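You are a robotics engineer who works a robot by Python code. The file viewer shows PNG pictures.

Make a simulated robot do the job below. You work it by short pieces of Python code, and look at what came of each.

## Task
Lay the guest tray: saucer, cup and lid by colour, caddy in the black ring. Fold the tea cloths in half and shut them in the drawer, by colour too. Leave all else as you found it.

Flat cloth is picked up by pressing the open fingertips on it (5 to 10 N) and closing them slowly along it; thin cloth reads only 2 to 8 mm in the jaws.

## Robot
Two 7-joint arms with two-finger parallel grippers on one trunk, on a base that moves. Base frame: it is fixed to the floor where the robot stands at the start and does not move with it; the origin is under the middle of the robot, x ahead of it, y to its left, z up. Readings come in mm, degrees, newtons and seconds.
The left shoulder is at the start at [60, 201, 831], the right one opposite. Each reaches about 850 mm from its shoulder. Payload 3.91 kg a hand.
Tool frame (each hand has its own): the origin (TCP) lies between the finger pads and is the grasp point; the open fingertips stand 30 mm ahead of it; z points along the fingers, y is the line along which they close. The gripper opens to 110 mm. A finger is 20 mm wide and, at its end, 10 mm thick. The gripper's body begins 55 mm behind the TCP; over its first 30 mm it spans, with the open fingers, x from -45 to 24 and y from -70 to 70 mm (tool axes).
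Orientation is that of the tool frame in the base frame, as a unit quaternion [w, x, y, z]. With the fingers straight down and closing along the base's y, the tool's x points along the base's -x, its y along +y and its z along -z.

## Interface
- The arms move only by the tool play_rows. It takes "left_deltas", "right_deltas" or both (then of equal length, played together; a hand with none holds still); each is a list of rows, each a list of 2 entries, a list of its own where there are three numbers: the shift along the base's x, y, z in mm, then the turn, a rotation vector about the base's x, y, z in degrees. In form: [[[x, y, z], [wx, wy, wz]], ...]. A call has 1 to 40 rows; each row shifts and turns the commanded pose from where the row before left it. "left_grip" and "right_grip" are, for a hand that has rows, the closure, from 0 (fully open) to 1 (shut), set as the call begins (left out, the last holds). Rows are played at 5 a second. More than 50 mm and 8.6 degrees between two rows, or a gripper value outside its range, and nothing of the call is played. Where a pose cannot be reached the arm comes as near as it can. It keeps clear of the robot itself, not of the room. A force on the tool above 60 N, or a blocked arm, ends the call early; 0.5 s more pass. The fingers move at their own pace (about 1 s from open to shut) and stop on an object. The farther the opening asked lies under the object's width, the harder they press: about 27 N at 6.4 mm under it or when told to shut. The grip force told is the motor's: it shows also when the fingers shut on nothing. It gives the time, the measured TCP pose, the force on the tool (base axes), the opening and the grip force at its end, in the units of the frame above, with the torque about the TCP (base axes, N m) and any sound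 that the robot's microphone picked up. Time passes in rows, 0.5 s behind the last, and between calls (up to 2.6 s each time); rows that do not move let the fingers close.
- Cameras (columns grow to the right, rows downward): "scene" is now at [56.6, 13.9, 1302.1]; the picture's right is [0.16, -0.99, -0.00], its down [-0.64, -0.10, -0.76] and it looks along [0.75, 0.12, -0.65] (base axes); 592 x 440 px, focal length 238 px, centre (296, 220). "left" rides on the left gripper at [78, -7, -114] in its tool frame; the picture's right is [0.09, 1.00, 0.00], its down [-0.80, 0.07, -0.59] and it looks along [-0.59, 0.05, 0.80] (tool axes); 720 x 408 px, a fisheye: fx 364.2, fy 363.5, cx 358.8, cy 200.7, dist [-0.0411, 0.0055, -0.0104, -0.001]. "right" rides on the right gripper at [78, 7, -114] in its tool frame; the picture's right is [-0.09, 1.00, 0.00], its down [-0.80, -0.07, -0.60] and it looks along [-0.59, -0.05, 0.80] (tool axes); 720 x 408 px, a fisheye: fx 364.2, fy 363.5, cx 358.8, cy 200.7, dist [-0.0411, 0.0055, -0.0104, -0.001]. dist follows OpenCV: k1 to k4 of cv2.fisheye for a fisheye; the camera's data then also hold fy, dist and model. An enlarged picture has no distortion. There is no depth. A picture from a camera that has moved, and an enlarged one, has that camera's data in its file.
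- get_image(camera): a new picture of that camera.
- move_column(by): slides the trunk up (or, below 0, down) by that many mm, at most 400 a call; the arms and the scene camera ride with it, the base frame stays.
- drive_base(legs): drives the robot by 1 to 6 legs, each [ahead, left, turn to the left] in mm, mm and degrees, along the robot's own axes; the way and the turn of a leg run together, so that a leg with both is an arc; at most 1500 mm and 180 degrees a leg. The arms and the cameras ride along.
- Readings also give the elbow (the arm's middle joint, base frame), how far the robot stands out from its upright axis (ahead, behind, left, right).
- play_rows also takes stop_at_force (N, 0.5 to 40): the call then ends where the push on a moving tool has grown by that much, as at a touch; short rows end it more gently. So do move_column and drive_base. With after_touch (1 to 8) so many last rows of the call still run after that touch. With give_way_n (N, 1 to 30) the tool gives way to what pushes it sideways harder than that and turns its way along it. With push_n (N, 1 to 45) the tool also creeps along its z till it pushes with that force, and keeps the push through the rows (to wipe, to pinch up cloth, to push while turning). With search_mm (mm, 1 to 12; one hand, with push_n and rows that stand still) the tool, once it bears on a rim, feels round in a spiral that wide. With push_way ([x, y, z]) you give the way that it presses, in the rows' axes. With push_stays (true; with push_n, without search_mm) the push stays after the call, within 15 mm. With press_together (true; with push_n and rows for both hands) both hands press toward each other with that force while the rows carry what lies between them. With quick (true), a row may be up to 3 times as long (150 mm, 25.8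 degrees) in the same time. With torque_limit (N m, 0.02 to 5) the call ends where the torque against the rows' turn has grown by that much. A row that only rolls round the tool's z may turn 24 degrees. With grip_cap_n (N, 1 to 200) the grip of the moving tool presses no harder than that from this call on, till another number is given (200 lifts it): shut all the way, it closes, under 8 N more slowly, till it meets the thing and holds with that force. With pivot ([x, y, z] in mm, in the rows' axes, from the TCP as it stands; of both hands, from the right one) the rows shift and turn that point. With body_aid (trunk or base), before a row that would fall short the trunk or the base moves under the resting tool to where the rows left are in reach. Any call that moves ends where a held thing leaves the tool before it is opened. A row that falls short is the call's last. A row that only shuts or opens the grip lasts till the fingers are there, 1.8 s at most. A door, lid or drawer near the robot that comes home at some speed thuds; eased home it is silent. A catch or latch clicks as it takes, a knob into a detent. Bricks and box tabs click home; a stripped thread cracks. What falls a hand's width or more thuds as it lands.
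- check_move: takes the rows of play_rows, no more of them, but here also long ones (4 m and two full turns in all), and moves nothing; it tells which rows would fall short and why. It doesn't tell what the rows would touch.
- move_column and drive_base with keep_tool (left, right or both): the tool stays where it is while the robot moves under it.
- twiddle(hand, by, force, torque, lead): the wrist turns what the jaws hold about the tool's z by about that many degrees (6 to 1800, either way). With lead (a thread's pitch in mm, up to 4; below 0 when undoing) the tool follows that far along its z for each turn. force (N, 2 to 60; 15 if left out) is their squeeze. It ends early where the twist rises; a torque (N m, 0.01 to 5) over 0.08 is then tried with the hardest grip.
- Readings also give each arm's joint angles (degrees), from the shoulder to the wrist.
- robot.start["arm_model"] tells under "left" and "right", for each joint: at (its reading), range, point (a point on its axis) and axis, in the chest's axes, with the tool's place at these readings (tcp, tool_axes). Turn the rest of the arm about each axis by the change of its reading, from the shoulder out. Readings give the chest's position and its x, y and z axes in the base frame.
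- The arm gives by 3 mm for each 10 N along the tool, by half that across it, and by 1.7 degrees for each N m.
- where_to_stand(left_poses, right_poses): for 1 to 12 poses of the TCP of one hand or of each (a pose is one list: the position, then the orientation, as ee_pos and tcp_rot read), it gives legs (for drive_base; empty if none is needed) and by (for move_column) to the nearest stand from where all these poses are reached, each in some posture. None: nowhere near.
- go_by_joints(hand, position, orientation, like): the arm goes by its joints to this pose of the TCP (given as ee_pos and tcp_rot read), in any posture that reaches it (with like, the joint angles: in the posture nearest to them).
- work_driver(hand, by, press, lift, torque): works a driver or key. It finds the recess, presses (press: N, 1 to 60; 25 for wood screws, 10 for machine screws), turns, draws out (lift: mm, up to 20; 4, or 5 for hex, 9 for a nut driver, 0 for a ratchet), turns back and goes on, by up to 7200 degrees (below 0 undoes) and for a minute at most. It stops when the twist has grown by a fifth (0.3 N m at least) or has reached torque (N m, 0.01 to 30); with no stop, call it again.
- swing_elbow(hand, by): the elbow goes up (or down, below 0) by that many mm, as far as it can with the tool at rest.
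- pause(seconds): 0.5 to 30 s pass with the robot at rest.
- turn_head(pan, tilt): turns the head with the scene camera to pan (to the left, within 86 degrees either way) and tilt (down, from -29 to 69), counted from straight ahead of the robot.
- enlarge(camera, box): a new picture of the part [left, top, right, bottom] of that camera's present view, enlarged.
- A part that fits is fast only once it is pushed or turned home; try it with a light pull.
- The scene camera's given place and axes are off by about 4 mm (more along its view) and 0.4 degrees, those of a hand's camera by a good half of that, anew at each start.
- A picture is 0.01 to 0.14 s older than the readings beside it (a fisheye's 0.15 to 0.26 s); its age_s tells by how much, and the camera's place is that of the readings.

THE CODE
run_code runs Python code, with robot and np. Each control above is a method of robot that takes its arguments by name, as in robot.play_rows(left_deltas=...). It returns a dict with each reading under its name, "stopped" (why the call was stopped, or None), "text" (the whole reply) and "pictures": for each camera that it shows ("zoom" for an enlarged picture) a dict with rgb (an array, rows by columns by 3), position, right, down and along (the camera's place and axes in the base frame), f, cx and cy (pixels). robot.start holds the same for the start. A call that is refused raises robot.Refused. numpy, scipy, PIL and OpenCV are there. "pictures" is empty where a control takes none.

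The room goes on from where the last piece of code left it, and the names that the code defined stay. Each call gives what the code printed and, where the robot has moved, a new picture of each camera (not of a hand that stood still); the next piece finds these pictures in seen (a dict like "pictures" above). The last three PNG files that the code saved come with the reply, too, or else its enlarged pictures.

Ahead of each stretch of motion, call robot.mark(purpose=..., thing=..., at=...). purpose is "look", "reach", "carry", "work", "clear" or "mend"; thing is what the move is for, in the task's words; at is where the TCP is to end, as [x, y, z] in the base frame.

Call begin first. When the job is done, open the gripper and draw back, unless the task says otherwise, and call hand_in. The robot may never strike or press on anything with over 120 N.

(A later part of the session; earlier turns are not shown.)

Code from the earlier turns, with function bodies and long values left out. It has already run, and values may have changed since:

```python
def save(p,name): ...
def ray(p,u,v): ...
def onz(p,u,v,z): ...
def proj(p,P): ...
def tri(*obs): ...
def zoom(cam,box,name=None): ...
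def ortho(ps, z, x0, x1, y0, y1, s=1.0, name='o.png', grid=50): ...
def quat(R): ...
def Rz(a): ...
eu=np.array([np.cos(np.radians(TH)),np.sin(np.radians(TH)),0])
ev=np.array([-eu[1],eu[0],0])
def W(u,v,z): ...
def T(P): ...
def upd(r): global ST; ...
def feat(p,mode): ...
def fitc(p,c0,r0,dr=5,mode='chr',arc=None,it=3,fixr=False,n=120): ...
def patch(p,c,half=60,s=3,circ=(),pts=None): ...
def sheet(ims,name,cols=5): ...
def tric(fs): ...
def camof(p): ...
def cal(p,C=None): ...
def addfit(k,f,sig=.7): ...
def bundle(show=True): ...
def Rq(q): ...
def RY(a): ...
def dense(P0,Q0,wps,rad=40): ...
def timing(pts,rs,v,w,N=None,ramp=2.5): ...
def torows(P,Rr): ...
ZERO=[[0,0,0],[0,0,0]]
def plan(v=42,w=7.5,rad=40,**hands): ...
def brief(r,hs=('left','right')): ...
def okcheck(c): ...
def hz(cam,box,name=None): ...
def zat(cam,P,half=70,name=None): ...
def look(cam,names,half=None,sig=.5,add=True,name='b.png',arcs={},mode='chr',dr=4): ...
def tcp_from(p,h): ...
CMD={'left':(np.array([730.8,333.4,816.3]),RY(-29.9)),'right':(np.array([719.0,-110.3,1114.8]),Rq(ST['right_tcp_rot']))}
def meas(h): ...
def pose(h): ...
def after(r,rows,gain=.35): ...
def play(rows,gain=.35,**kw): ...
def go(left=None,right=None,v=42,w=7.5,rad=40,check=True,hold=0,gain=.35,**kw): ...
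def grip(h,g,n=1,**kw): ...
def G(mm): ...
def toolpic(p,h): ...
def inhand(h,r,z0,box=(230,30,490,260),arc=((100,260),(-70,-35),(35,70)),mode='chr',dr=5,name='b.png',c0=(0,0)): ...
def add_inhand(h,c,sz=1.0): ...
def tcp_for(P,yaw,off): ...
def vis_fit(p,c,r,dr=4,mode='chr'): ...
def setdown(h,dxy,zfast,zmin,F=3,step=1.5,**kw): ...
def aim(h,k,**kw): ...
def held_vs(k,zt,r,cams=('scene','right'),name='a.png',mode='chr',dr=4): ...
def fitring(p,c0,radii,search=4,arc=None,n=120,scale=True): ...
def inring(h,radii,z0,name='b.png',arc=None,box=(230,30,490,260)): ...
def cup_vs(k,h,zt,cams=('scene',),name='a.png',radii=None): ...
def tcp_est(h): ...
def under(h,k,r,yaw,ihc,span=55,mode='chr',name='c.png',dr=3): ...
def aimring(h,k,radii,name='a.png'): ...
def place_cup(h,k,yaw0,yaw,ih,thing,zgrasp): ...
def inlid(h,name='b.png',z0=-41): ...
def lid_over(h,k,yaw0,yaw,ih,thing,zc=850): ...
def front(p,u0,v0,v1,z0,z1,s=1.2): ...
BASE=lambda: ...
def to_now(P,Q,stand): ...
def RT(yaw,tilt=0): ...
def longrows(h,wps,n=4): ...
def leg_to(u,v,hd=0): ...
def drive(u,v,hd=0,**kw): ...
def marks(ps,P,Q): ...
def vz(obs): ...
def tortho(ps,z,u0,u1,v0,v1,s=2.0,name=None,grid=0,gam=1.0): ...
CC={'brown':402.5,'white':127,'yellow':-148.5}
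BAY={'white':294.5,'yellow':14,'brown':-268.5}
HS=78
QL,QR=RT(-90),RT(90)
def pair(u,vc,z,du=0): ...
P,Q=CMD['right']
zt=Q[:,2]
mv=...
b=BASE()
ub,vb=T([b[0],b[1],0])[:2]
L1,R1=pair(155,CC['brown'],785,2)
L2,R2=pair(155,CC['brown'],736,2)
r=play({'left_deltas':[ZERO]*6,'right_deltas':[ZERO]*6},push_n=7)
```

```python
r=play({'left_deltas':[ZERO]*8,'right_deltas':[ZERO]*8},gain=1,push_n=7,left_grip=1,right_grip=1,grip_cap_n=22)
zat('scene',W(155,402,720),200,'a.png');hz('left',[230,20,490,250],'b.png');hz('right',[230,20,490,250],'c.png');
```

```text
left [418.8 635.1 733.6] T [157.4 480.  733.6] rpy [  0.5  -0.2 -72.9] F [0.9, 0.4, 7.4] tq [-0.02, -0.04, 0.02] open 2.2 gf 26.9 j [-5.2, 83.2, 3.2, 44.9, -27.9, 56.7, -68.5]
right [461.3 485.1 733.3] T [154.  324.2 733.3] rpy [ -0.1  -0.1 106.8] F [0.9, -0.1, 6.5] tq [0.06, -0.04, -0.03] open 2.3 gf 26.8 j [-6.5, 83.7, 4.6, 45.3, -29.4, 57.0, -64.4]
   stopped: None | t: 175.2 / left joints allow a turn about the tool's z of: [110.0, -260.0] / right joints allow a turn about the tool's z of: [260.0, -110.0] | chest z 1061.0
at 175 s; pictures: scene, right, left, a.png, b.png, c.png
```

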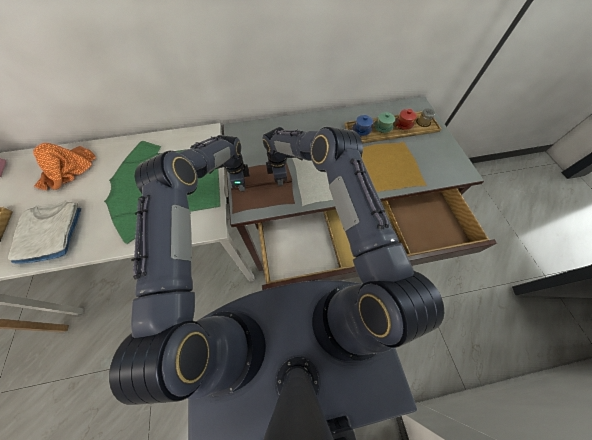

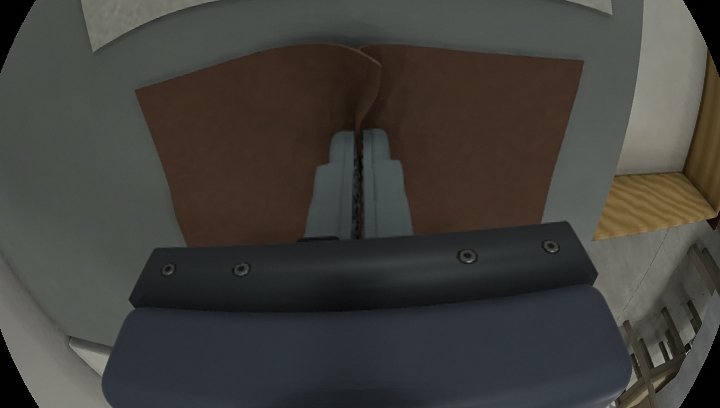

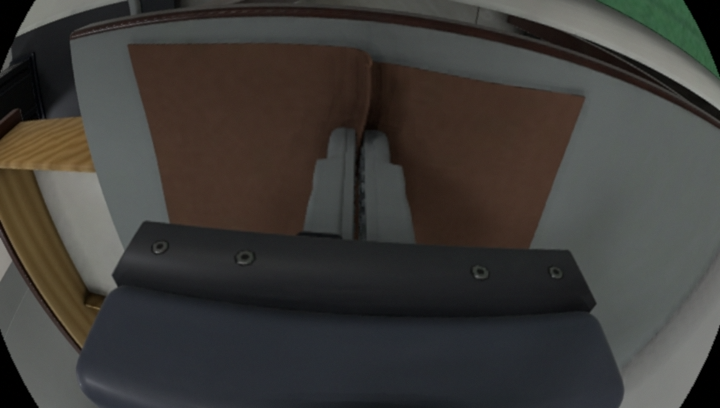

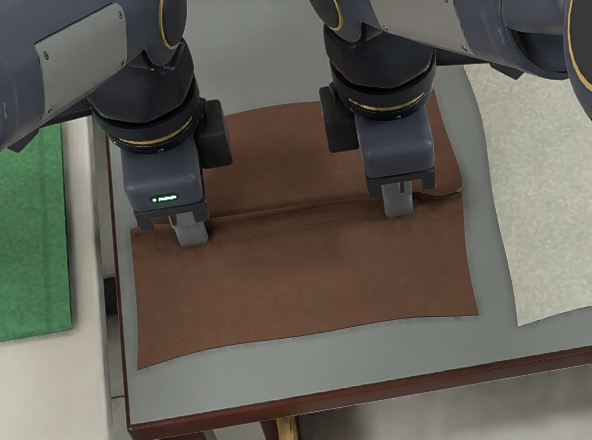

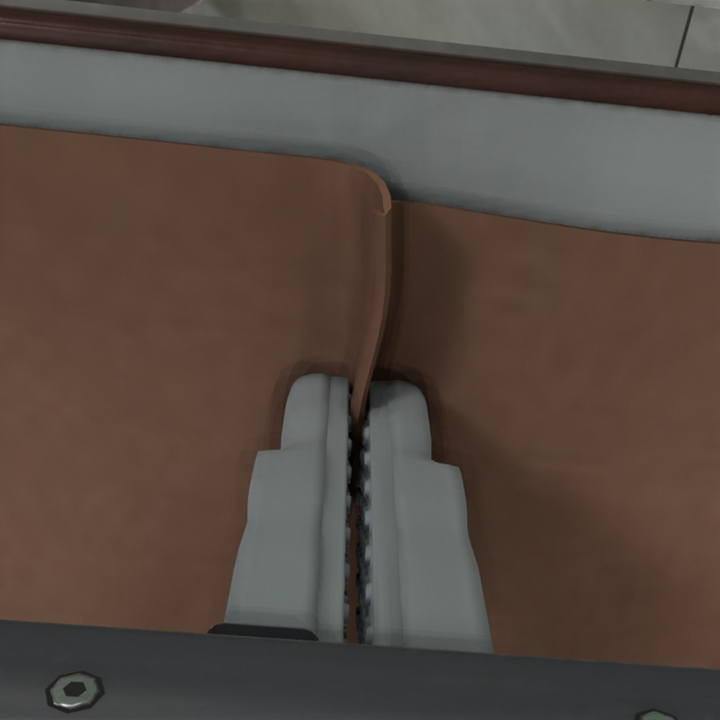

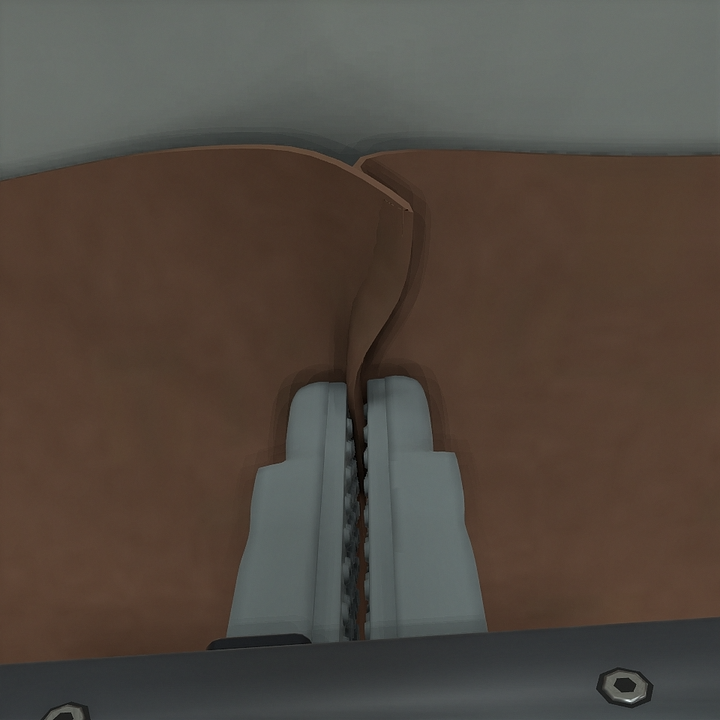

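```python
for h,pts in(('right',[(135,90),(583,60)]),('left',[(128,44),(585,96)])):
    p=dict(seen[h]);p['cam']=h;c=[T(onz(cal(p),u,v,700)) for u,v in pts];print(h,c,'mid u',(c[0][0]+c[1][0])/2,'tcp',T(tcp_from(p,h)[0]))
for h in('left','right'): CMD[h]=(CMD[h][0]-[0,0,2],CMD[h][1])
vc=CC['brown']+0
La,Ra=pair(155,vc,865,1);Lb,Rb=pair(-30,vc,875,0)
robot.mark(purpose='carry',thing='brown tea cloth',at=[float(x) for x in Rb[0]])
r=go(left=[La],right=[Ra],v=18,hold=2)
zat('scene',W(155,402,780),200,'a.png');
```

```text
right [array([260.59, 280.03, 700.  ]), array([ 43.84, 284.72, 700.  ])] mid u 152.21720035256178 tcp [153.05 326.22 734.2 ]
left [array([ 46.53, 531.95, 700.  ]), array([265.06, 525.93, 700.  ])] mid u 155.7976465935978 tcp [157.85 480.2  733.41]
left [416.9 635.4 864. ] T [155.7 480.9 864. ] rpy [ -0.3   0.2 -72.8] F [0.2, -2.2, -0.2] tq [-0.03, 0.01, 0.01] open 2.2 gf 26.9 j [-9.0, 68.9, 4.5, 50.4, -26.2, 67.2, -68.1]
right [460.  484.8 860.9] T [152.7 324.3 860.9] rpy [  0.5   0.1 107.4] F [-0.3, 2.4, -0.9] tq [0.03, 0.04, -0.02] open 2.3 gf 27.3 j [-10.1, 69.4, 6.0, 50.8, -27.6, 67.3, -64.6]
   stopped: None | t: 177.7 / left joints allow a turn about the tool's z of: [110.0, -270.0] / right joints allow a turn about the tool's z of: [260.0, -120.0] | chest z 1062.0
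at 178 s; pictures: scene, right, left, a.png
```

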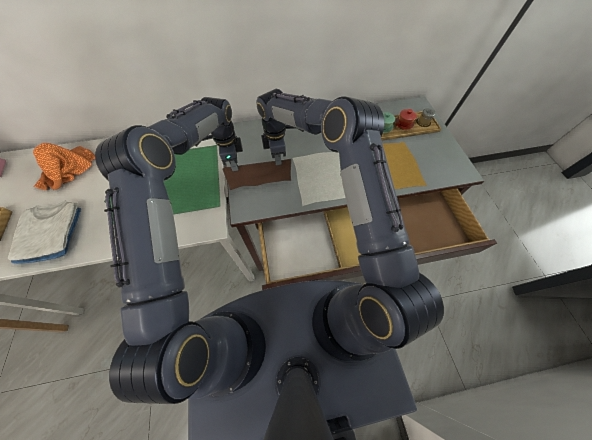

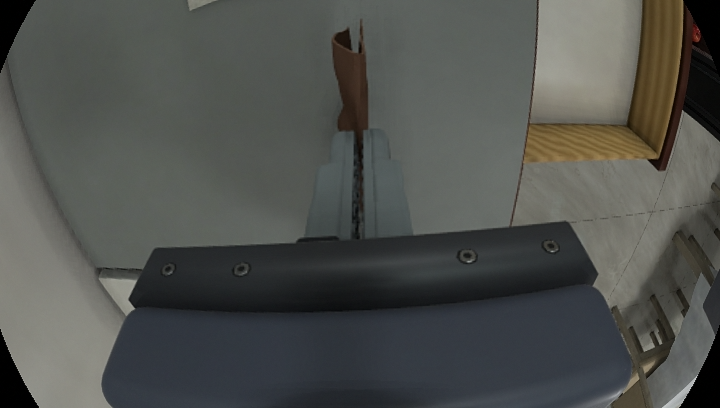

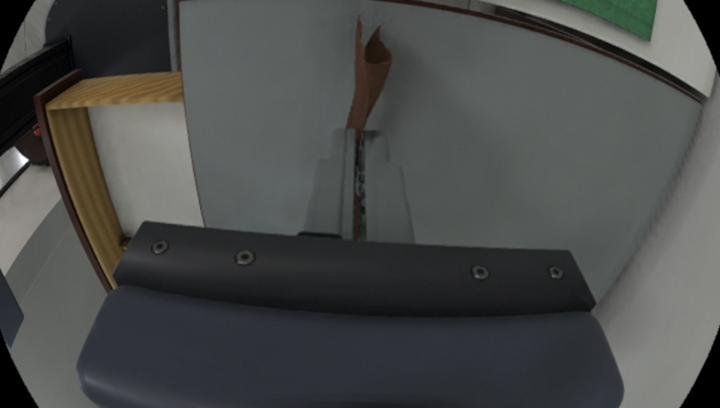

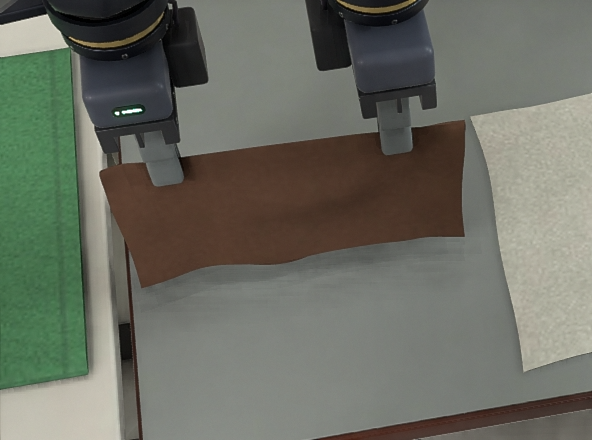

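```python
HS=77.4
SC=(-460,-200)
Lb,Rb=[to_now(*w,SC) for w in pair(-45,BAY['brown'],870)]
robot.mark(purpose='carry',thing='brown tea cloth',at=[float(x) for x in W(-45,BAY['brown']-HS,870)])
r=go(left=[Lb],right=[Rb],v=26)
assert not r['stopped'] and min(r['left_opening'],r['right_opening'])>1.2
drive(*SC)
upd(robot.turn_head(pan=0,tilt=64));
zat('scene',W(-60,BAY['brown'],700),220,'a.png');
```

```text
left [223.  492.6 868.8] T [-71.6 401.3 868.8] rpy [ -0.3   0.4 -72.3] F [0.2, 0.0, -0.1] tq [-0.02, 0.04, 0.0] open 2.2 gf 27.1 j [-26.8, 48.3, 1.3, 104.3, -29.3, 41.1, -37.9]
right [273.  346.1 868.3] T [-66.8 246.6 868.3] rpy [  0.2  -0.1 107.7] F [-0.1, -0.8, -0.7] tq [-0.02, -0.01, 0.01] open 2.3 gf 26.7 j [-9.3, 37.8, 0.4, 113.6, -34.4, 37.3, -51.2]
   stopped: None | t: 180.7 / left joints allow a turn about the tool's z of: [160.0, -280.0] / right joints allow a turn about the tool's z of: [310.0, -140.0] | chest z 1060.6
leg [  20.7 -587.6   -0.7] -> base T [-460.18 -226.01    0.  ] hd -0.5799999999999983
left [428.  -97.9 867.8] T [ -49.1 -223.3  867.8] rpy [ -0.2   0.3 -73.5] F [0.1, 0.9, 0.3] tq [0.02, 0.03, -0.01] open 2.2 gf 26.9 j [-26.7, 48.3, 1.3, 104.3, -29.3, 41.1, -37.9]
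right [ 473.4 -246.6  868.3] T [ -49.3 -378.8  868.3] rpy [  0.3  -0.  106.7] F [0.2, 1.0, 0.5] tq [0.02, -0.01, -0.01] open 2.3 gf 27.6 j [-9.2, 37.8, 0.5, 113.6, -34.4, 37.4, -51.2]
   stopped: None | t: 184.4 | chest z 1059.7
at 186 s; pictures: scene, right, left, a.png
```

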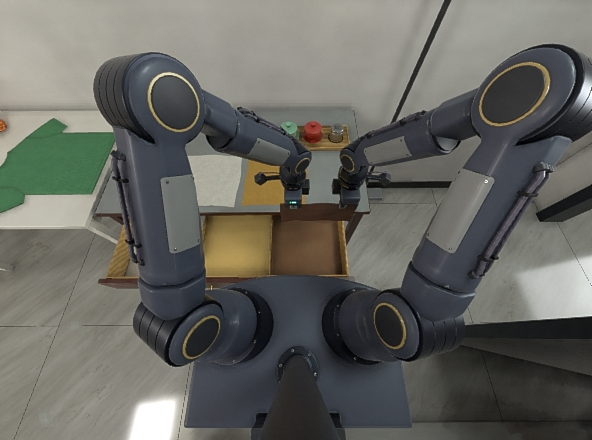

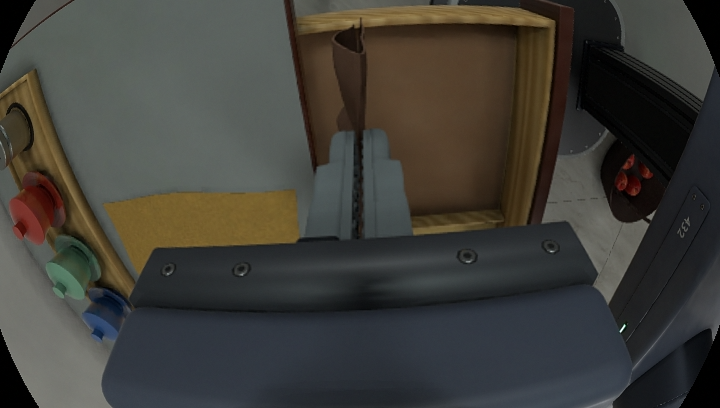

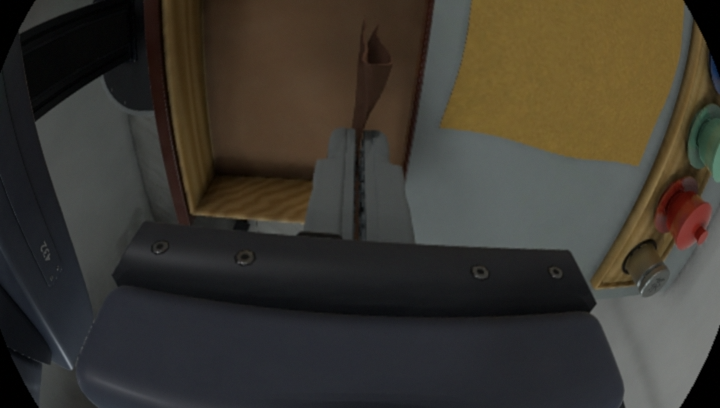

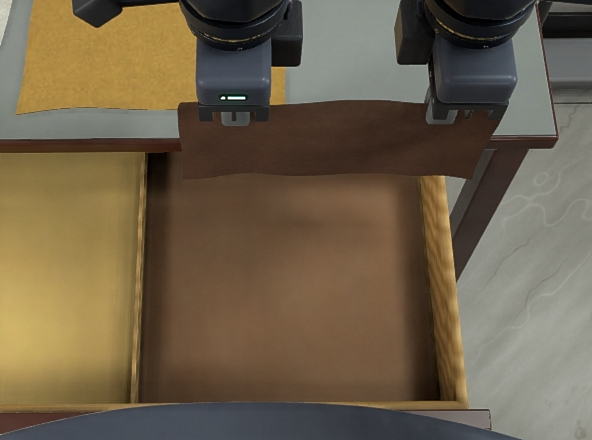

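```python
def onu(p,x,y,u):
    o,d=ray(cal(p),x,y);o_=T(o);t=(u-o_[0])/(d@eu);return T(o+d*t)
p=zat('scene',W(-60,BAY['brown'],700),220)
print([onu(p,x,y,-49).round(1) for x,y in((178,103),(503,110),(184,179),(472,179))])
print('divider',T(onz(cal(p),148,152,609)),T(onz(cal(p),138,402,609)),'wall foot',T(onz(cal(p),419,178,586)),T(onz(cal(p),440,400,586)),'wall top',T(onz(cal(p),455,400,665)))
print('front',T(onz(cal(p),450,401,665)),T(onz(cal(p),470,410,672)))
print(T(tcp_est('left')),T(tcp_est('right')))
pr=hz('right',[280,0,440,140],'b.png');pl=hz('left',[280,0,440,140],'c.png')
```

```text
[array([ -49. , -178.9,  850.1]), array([ -49. , -427.2,  835.3]), array([ -49. , -175.6,  717.8]), array([ -49. , -428. ,  712.9])]
divider [  33.78 -131.35  609.  ] [-218.06 -131.28  609.  ] wall foot [  13.21 -406.17  586.  ] [-213.26 -406.4   586.  ] wall top [-231.66 -403.68  665.  ]
front [-232.46 -399.4   665.  ] [-241.68 -413.82  672.  ]
[ -48.71 -223.13  867.98] [ -49.41 -378.3   868.43]
at 186 s; pictures: b.png, c.png
```

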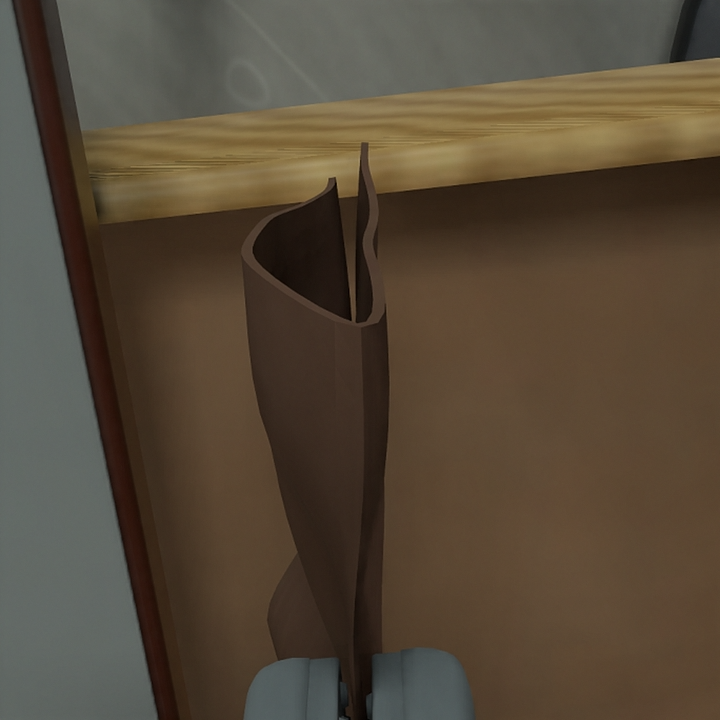

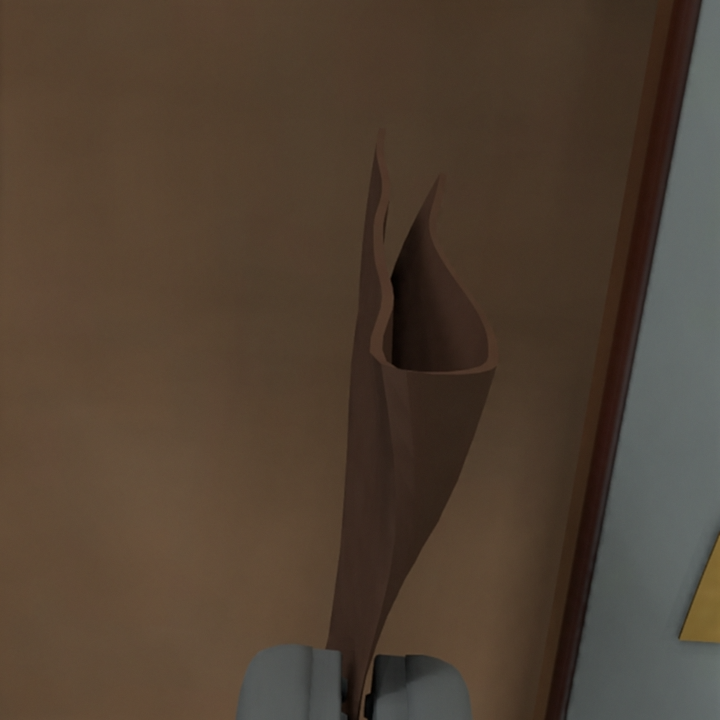

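```python
def lay(vc,thing):
    w=[pair(-32,vc,800),pair(-28,vc,754),pair(-150,vc,636),pair(-162,vc,628)]
    robot.mark(purpose='carry',thing=thing,at=[float(x) for x in w[-1][1][0]])
    rad=(30,14,10,0)
    return go(left=[(*a[0],r) for a,r in zip(w,rad)],right=[(*a[1],r) for a,r in zip(w,rad)],v=15,hold=1)
vb_=BAY['brown']+1.3
r=lay(vb_,'brown tea cloth')
zat('scene',W(-110,vb_,600),190,'a.png');
```

```text
left [311.7 -96.9 628.8] T [-159.9 -188.2  628.8] rpy [  0.   -0.3 -73. ] F [0.7, 0.3, -0.7] tq [0.02, 0.01, 0.02] open 1.9 gf 26.7 j [-13.0, 84.6, 2.8, 112.3, -117.4, 25.1, 44.4]
right [ 356.2 -245.2  628.4] T [-161.  -343.1  628.4] rpy [ -0.2   0.1 107.1] F [-1.2, 0.5, 0.5] tq [0.0, -0.01, 0.02] open 2.3 gf 26.9 j [-33.7, 88.6, -26.7, 116.9, -33.0, -17.2, -29.1]
   stopped: None | t: 191.5 / left joints allow a turn about the tool's z of: [30.0, -170.0] / right joints allow a turn about the tool's z of: [360.0, -60.0] | chest z 1060.9
at 192 s; pictures: scene, right, left, a.png
```

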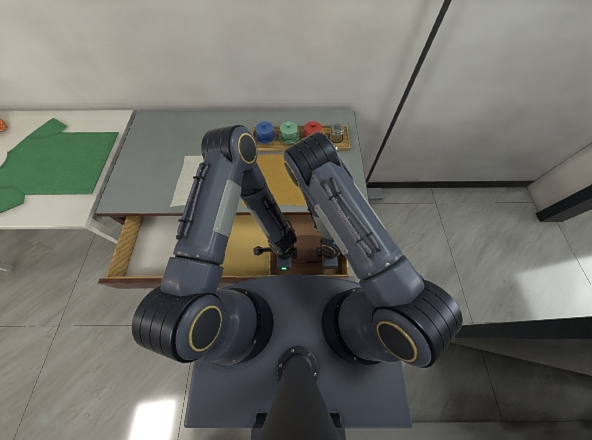

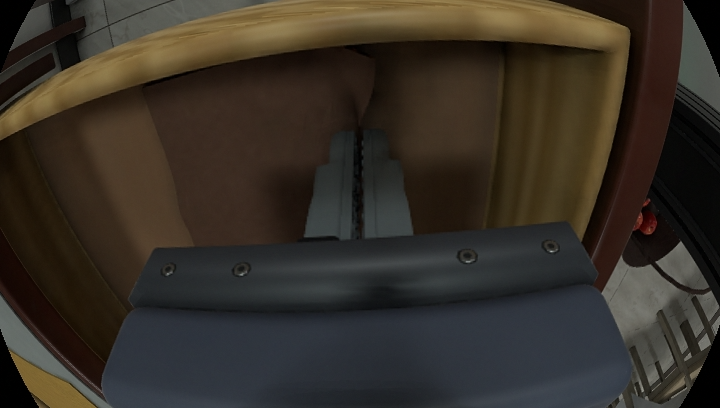

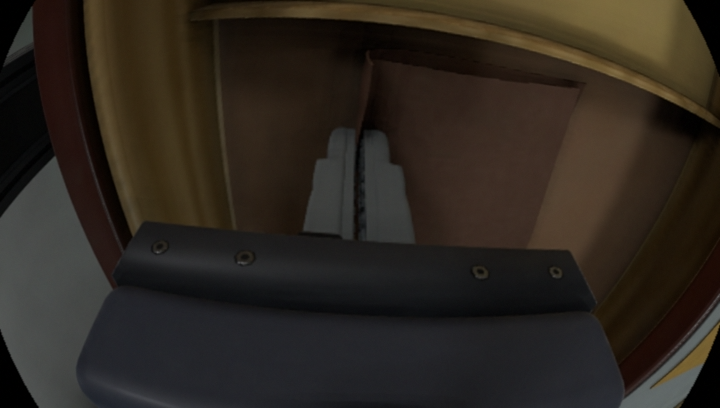

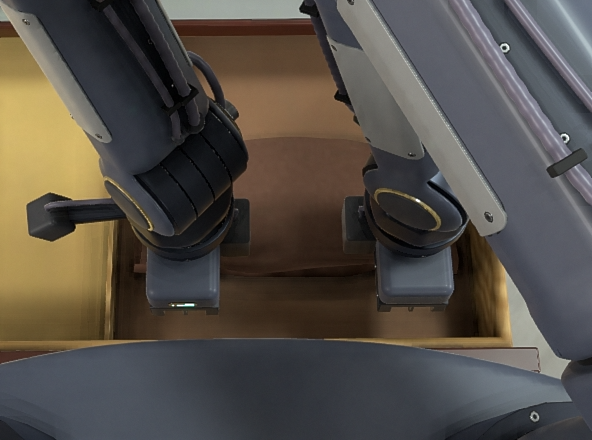

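```python
robot.mark(purpose='clear',thing='brown tea cloth',at=[float(x) for x in W(-176,vb_-HS,760)])
d=[float(x) for x in -4.5*eu+[0,0,.5]]
rows={h+'_deltas':[ZERO]+[[d,[0,0,0]]]*3 for h in('left','right')}
c=robot.check_move(**rows);assert okcheck(c),c['text']
r=play(rows,left_grip=G(40),right_grip=G(40))
def bright(p,g=.6): return (255*(p['rgb']/255.)**g).astype(np.uint8)
sheet([bright(hz('left',[260,10,620,250])),bright(hz('right',[100,10,460,250]))],'b.png')
```

```text
left [ 296.7 -102.1  630.1] T [-175.8 -188.8  630.1] rpy [  0.   -0.3 -73. ] F [-0.6, -0.3, 0.1] tq [-0.02, 0.01, 0.0] open 40.0 gf 0.0 j [-11.7, 85.1, 4.4, 114.4, -120.6, 28.0, 47.4]
right [ 342.  -249.6  629.2] T [-175.8 -343.1  629.2] rpy [  0.    0.2 107.2] F [0.1, 0.2, 0.0] tq [0.04, 0.01, 0.0] open 40.1 gf 0.1 j [-35.9, 89.9, -27.0, 119.2, -30.9, -20.1, -29.2]
   stopped: None | t: 193.3 / left joints allow a turn about the tool's z of: [30.0, -170.0] / right joints allow a turn about the tool's z of: [360.0, -50.0] | chest z 1060.9
at 193 s; pictures: scene, right, left, b.png
```

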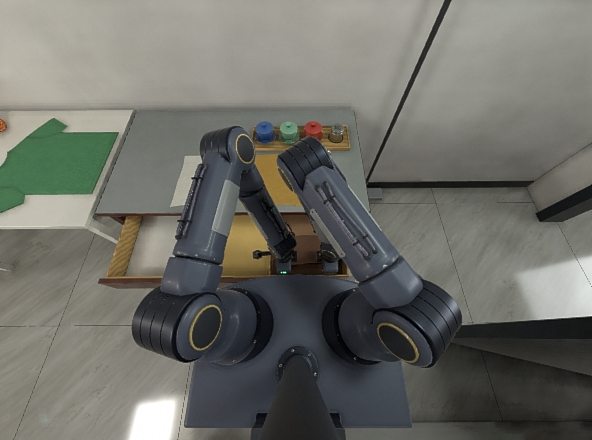

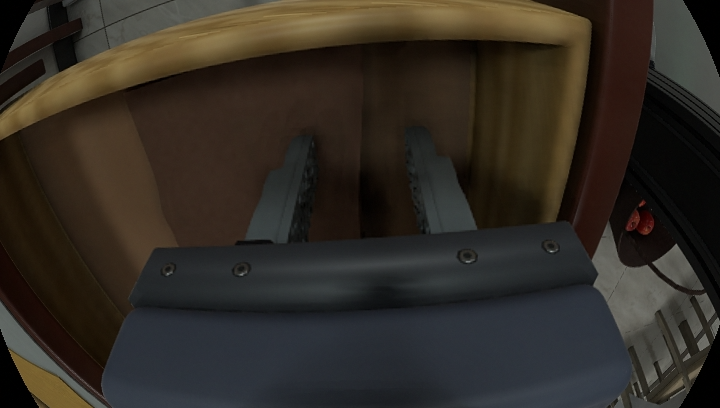

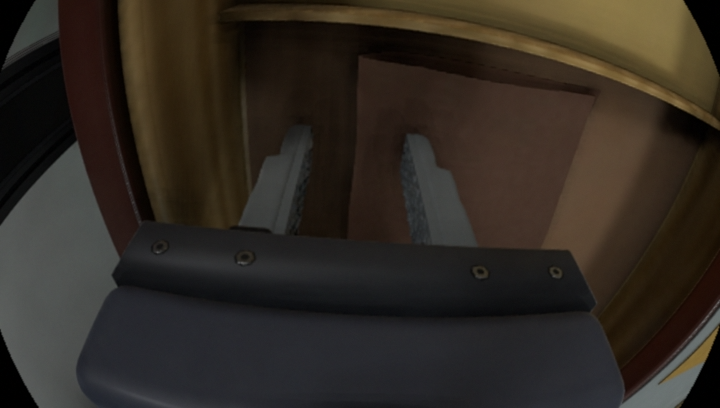

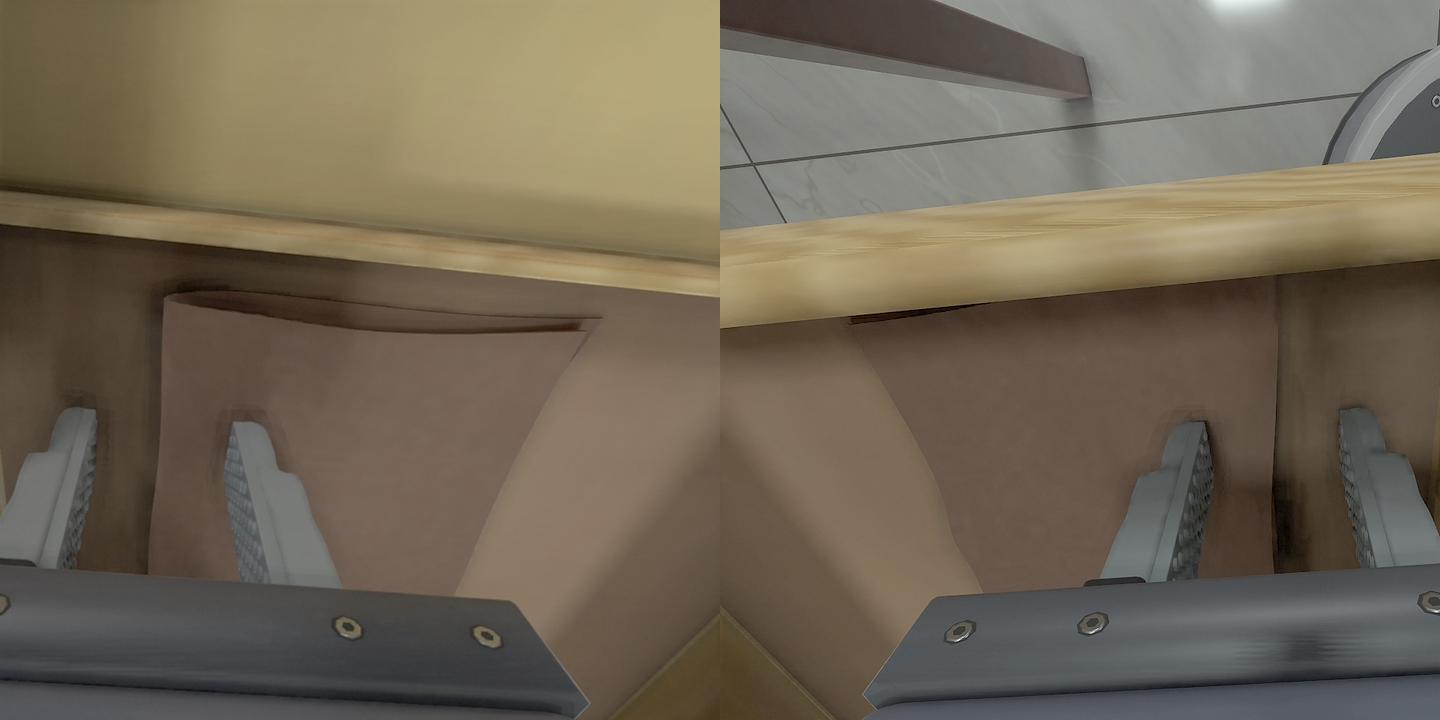

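```python
def to_cloth(k):
    global HS
    HS=78;l,r_=CMD['left'][0],CMD['right'][0];L1,R1=pair(155,CC[k],782,2)
    robot.mark(purpose='reach',thing=k+' tea cloth',at=[float(x) for x in W(153,CC[k]-HS,733)])
    return go(left=[(np.r_[l[:2],790]+20*eu,QL,70),L1],right=[(np.r_[r_[:2],790]+20*eu,QR,70),R1],v=36)
r=to_cloth('yellow')
pb=zat('scene',W(-110,BAY['brown'],590),170,'a.png');tortho([pb],592,-240,0,-430,-110,2.5,'b.png',grid=50,gam=.7);
```

```text
left [580.5 105.2 781.9] T [156.4 -74.  781.9] rpy [  0.    0.2 -73. ] F [-0.1, 0.1, 0.1] tq [0.0, 0.01, -0.02] open 40.0 gf 0.0 j [9.5, 70.8, 22.3, 61.7, -49.8, 59.6, -61.2]
right [622.6 -39.9 782. ] T [ 154.  -225.1  782. ] rpy [ -0.1   0.2 107.2] F [-0.3, 0.1, -0.8] tq [0.02, -0.02, -0.01] open 40.1 gf 0.1 j [-15.4, 80.8, 5.5, 47.8, -28.8, 60.7, -57.7]
   stopped: None | t: 197.4 / left joints allow a turn about the tool's z of: [110.0, -280.0] / right joints allow a turn about the tool's z of: [250.0, -120.0] | chest z 1060.5
at 197 s; pictures: scene, right, left, a.png, b.png
```

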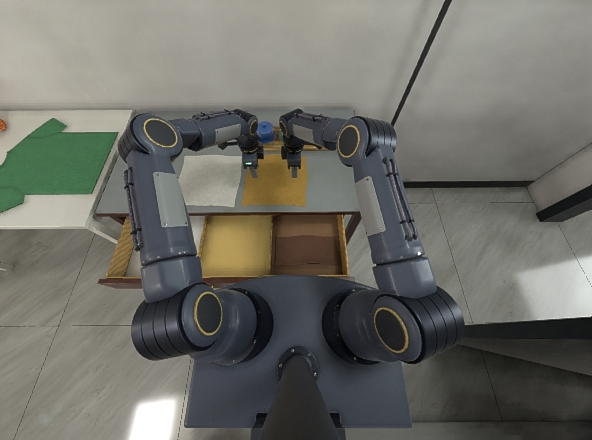

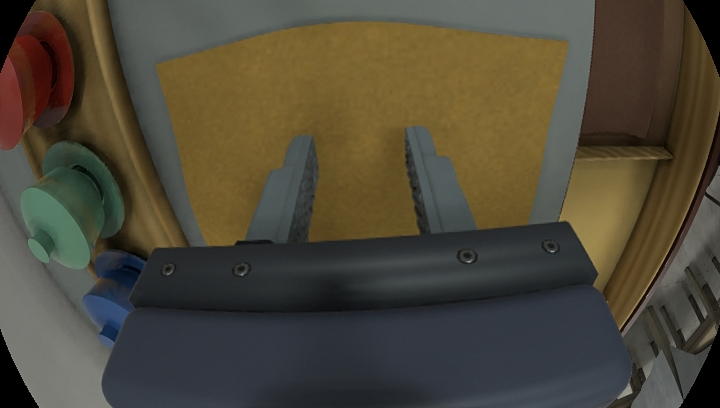

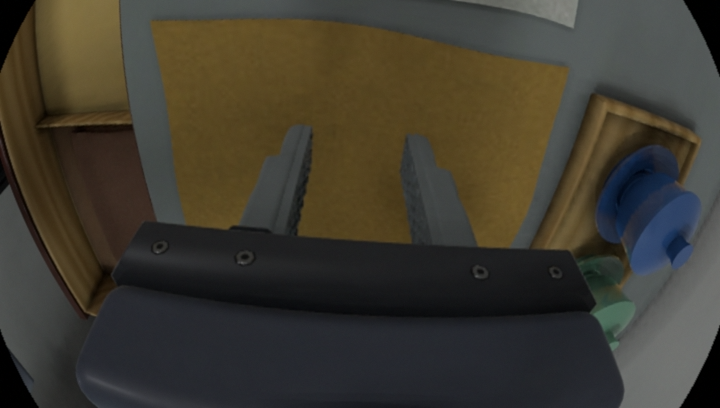

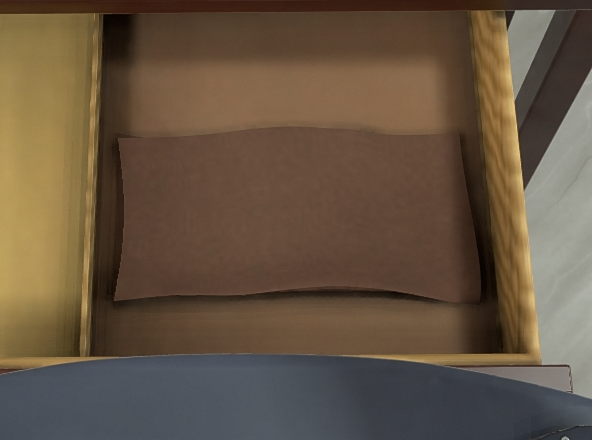

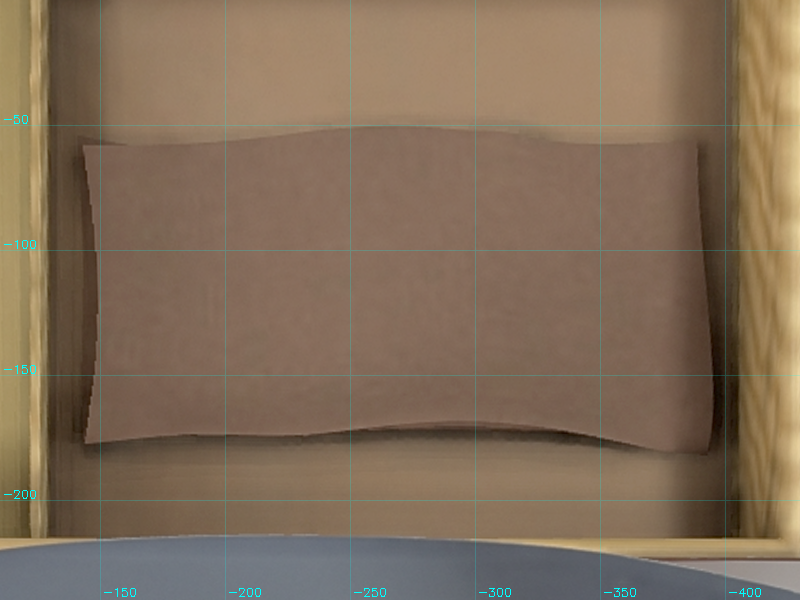

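```python
def pinch(k):
    L2,R2=pair(154.5,CC[k],736,2.3)
    r=go(left=[L2],right=[R2],v=16,left_grip=G(56),right_grip=G(56),hold=1)
    assert not r['stopped']
    robot.mark(purpose='work',thing=k+' tea cloth',at=[float(x) for x in W(153,CC[k]-HS,733)])
    r=play({'left_deltas':[ZERO]*5,'right_deltas':[ZERO]*5},push_n=7)
    assert not r['stopped'] and min(r['left_force'][2],r['right_force'][2])>3.5
    r=play({'left_deltas':[ZERO]*8,'right_deltas':[ZERO]*8},gain=1,push_n=7,left_grip=1,right_grip=1,grip_cap_n=22)
    for h in('left','right'): CMD[h]=(CMD[h][0]-[0,0,2],CMD[h][1])
    zat('scene',W(155,CC[k],720),200,'a.png')
pinch('yellow')
```

```text
left [579.8 110.2 736.1] T [157.2 -69.  736.1] rpy [ -0.1   0.1 -73. ] F [-0.8, -0.7, 0.4] tq [-0.01, 0.04, 0.02] open 56.0 gf 0.2 j [10.3, 76.3, 20.7, 58.3, -50.7, 56.5, -62.1]
right [621.3 -41.4 736.7] T [ 152.3 -226.1  736.7] rpy [  0.    0.2 107.2] F [0.3, 0.2, -0.2] tq [0.01, 0.03, 0.02] open 56.5 gf 0.2 j [-14.2, 86.1, 4.8, 45.1, -29.3, 57.6, -58.0]
   stopped: None | t: 199.1 / left joints allow a turn about the tool's z of: [110.0, -270.0] / right joints allow a turn about the tool's z of: [250.0, -120.0] | chest z 1060.6
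left [581.  109.5 733.7] T [158.1 -70.  733.7] rpy [ -0.1   0.1 -73. ] F [-2.1, -1.6, 8.6] tq [-0.02, 0.03, -0.03] open 56.0 gf 0.0 j [10.3, 77.0, 20.6, 57.6, -50.7, 56.4, -62.4]
right [620.7 -41.5 733.5] T [ 151.7 -226.   733.5] rpy [  0.    0.  107.2] F [-1.7, 0.3, 8.3] tq [0.01, 0.07, 0.03] open 56.5 gf 0.2 j [-14.1, 86.9, 4.9, 44.3, -29.2, 57.7, -58.2]
   stopped: None | t: 200.2 / left joints allow a turn about the tool's z of: [110.0, -270.0] / right joints allow a turn about the tool's z of: [250.0, -120.0] | chest z 1060.8
left [582.8 108.8 733.1] T [159.6 -71.2 733.1] rpy [  0.4   0.3 -72.8] F [-0.4, -1.2, 7.4] tq [-0.01, -0.03, -0.05] open 2.2 gf 27.4 j [10.2, 76.8, 20.4, 57.9, -50.7, 56.0, -62.1]
right [621.1 -40.1 733.9] T [ 152.5 -224.8  733.9] rpy [ -0.6  -0.3 107.2] F [1.7, 1.6, 6.3] tq [0.01, -0.05, 0.04] open 2.3 gf 26.3 j [-13.9, 86.5, 4.9, 44.9, -29.3, 56.7, -58.2]
   stopped: None | t: 203.8 / left joints allow a turn about the tool's z of: [110.0, -270.0] / right joints allow a turn about the tool's z of: [250.0, -120.0] | chest z 1060.5
at 204 s; pictures: scene, right, left, a.png
```

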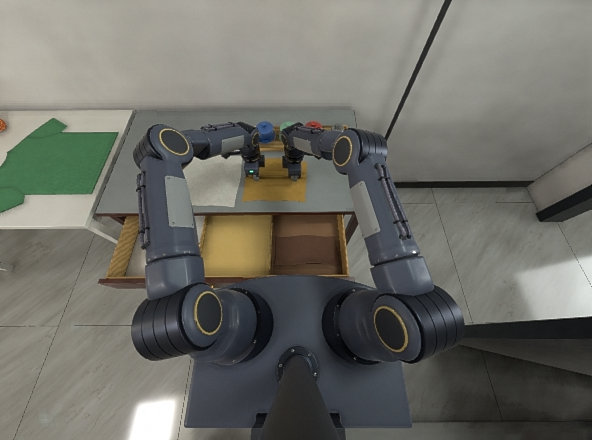

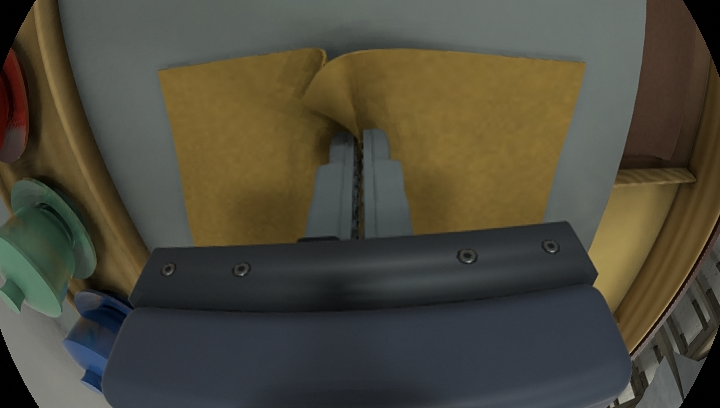

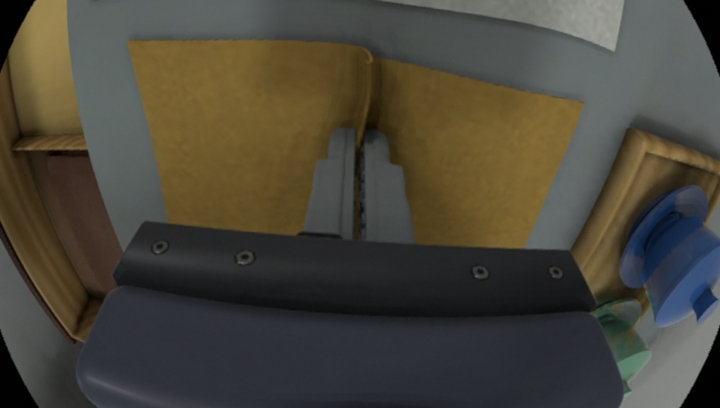

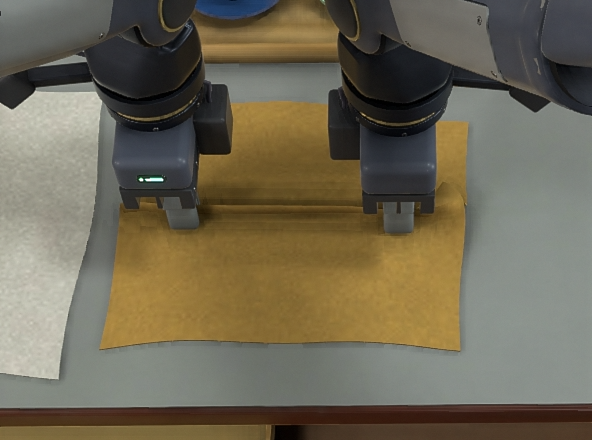

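```python
for h,pts in(('right',[(159,70),(585,63)]),('left',[(128,40),(583,102)])):
    p=dict(seen[h]);p['cam']=h;c=[T(onz(cal(p),u,v,700)) for u,v in pts];print(h,c,'mid u',(c[0][0]+c[1][0])/2,'tcp',T(tcp_from(p,h)[0]))
def lift_carry(k,stand):
    global HS
    HS=min(77.4,np.linalg.norm((CMD['left'][0]-CMD['right'][0])[:2])/2-.2);print('HS',HS)
    La,Ra=pair(155,CC[k],872,1);Lb,Rb=[to_now(*w,stand) for w in pair(-45,BAY[k],872)]
    robot.mark(purpose='carry',thing=k+' tea cloth',at=[float(x) for x in W(-45,BAY[k]-HS,872)])
    r=go(left=[(*La,30),Lb],right=[(*Ra,30),Rb],v=22,hold=1)
    assert not r['stopped'] and min(r['left_opening'],r['right_opening'])>1.2
    sheet([bright(hz('left',[280,0,440,140]),.8),bright(hz('right',[280,0,440,140]),.8)],'b.png')
    zat('scene',(CMD['left'][0]+CMD['right'][0])/2-[0,0,80],180,'a.png')
SD=(-460,70)
lift_carry('yellow',SD)
```

```text
right [array([ 243.63, -276.94,  700.  ]), array([  44.66, -265.94,  700.  ])] mid u 144.14433505073174 tcp [ 153.64 -224.87  733.32]
left [array([ 48.66, -15.38, 700.  ]), array([266.84, -27.43, 700.  ])] mid u 157.7481821561127 tcp [159.68 -69.71 733.04]
HS 76.67343494341853
left [424.6 -82.5 870.9] T [ -47.8 -207.6  870.9] rpy [ -0.2   0.  -73.3] F [0.8, -2.3, -0.4] tq [-0.04, 0.0, 0.0] open 2.2 gf 27.2 j [-8.0, 49.4, 23.3, 105.7, -49.7, 49.5, -24.4]
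right [ 470.1 -232.4  869.8] T [ -48.3 -364.3  869.8] rpy [  0.2   0.3 106.3] F [-1.0, 2.3, -1.2] tq [0.04, 0.02, 0.0] open 2.3 gf 26.9 j [-11.6, 38.8, 0.4, 112.7, -33.8, 38.1, -49.0]
   stopped: None | t: 209.1 / left joints allow a turn about the tool's z of: [160.0, -280.0] / right joints allow a turn about the tool's z of: [300.0, -140.0] | chest z 1061.3
at 209 s; pictures: scene, right, left, b.png, a.png
```

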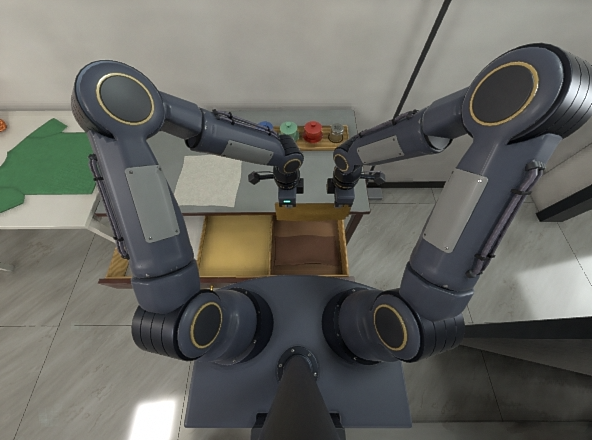

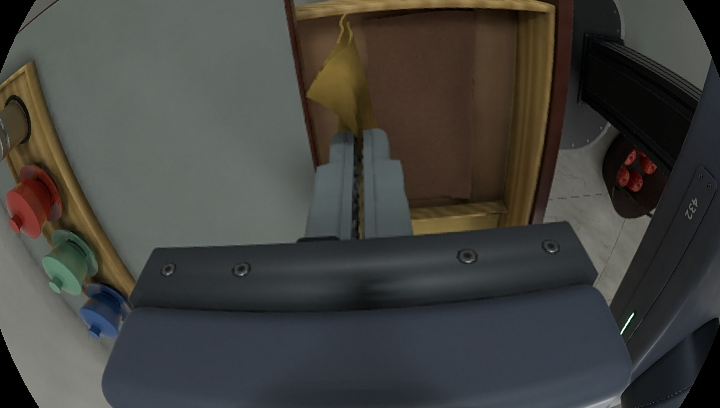

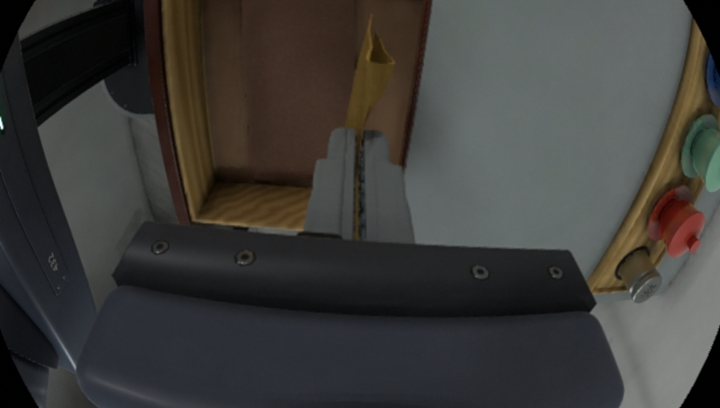

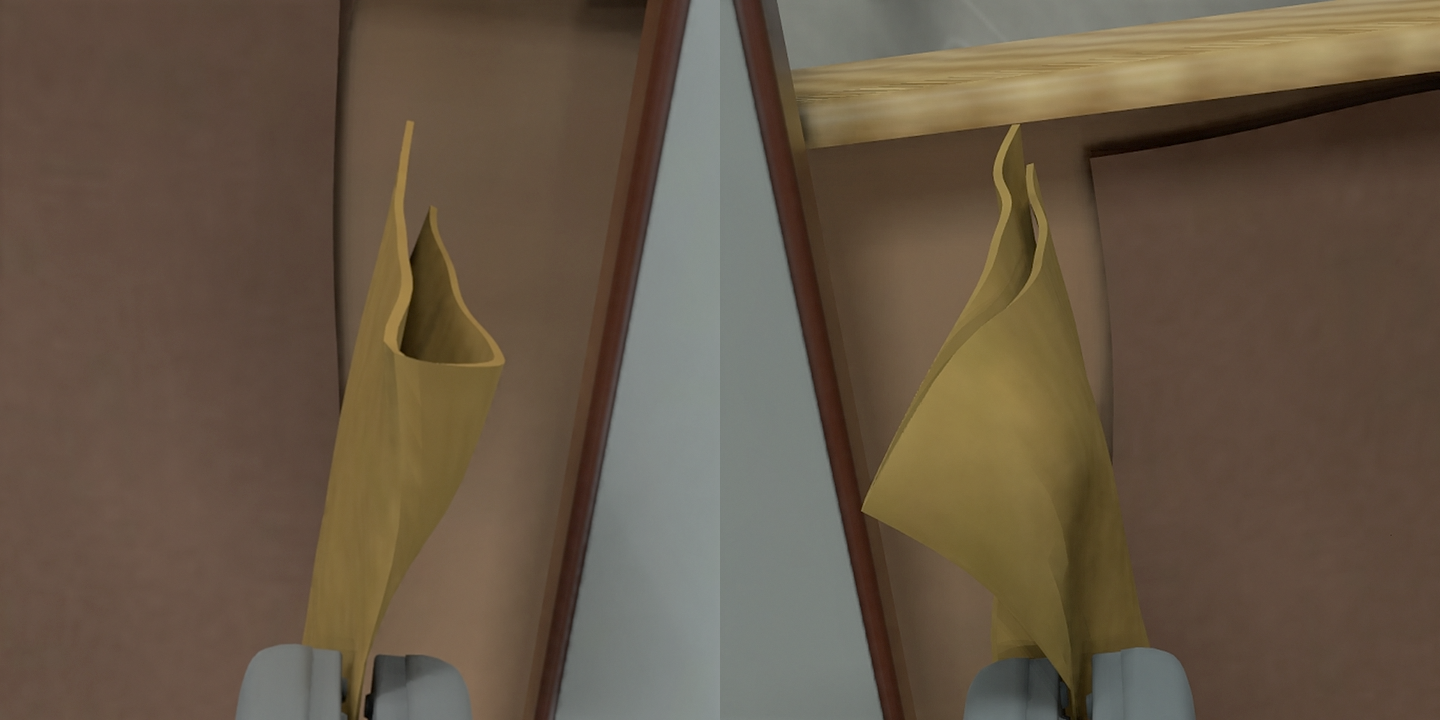

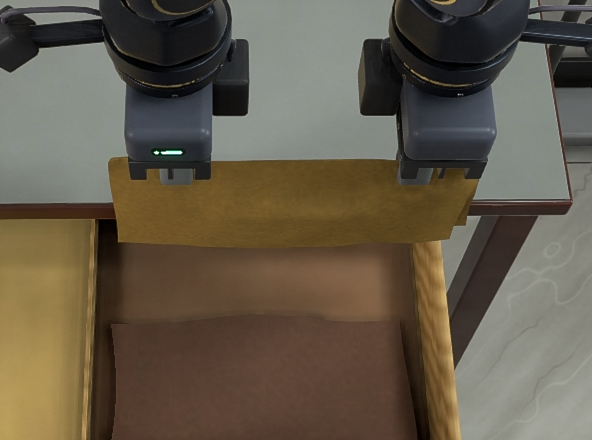

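```python
pr=hz('right',[280,0,440,140]);pl=hz('left',[280,0,440,140])
mid=(CMD['left'][0]+CMD['right'][0])/2
sr_=zat('scene',CMD['right'][0]-45*ev-[0,0,100],60,'a.png');sl_=zat('scene',CMD['left'][0]+45*ev-[0,0,100],60,'b.png')
ps=zat('scene',mid-[0,0,80],180)
print('R near',[x.round(1) if hasattr(x,'round') else x for x in (T(tri((cal(pr),310,165),(cal(ps),452,240))[0]),tri((cal(pr),310,165),(cal(ps),452,240))[1])])
print('R far',T(tri((cal(pr),298,125),(cal(ps),466,226))[0]),tri((cal(pr),298,125),(cal(ps),466,226))[1])
print('L near',T(tri((cal(pl),409,121),(cal(ps),118,242))[0]),tri((cal(pl),409,121),(cal(ps),118,242))[1])
print(T(mid))
```

```text
R near [array([ -46.5, -408.1,  727.9]), [2.0, 2.0]]
R far [ -45.63 -415.39  748.12] [1.1, 1.1]
L near [ -42.3  -157.8   717.22] [0.7, 0.7]
[ -46.61 -286.04  871.42]
at 209 s; pictures: a.png, b.png
```

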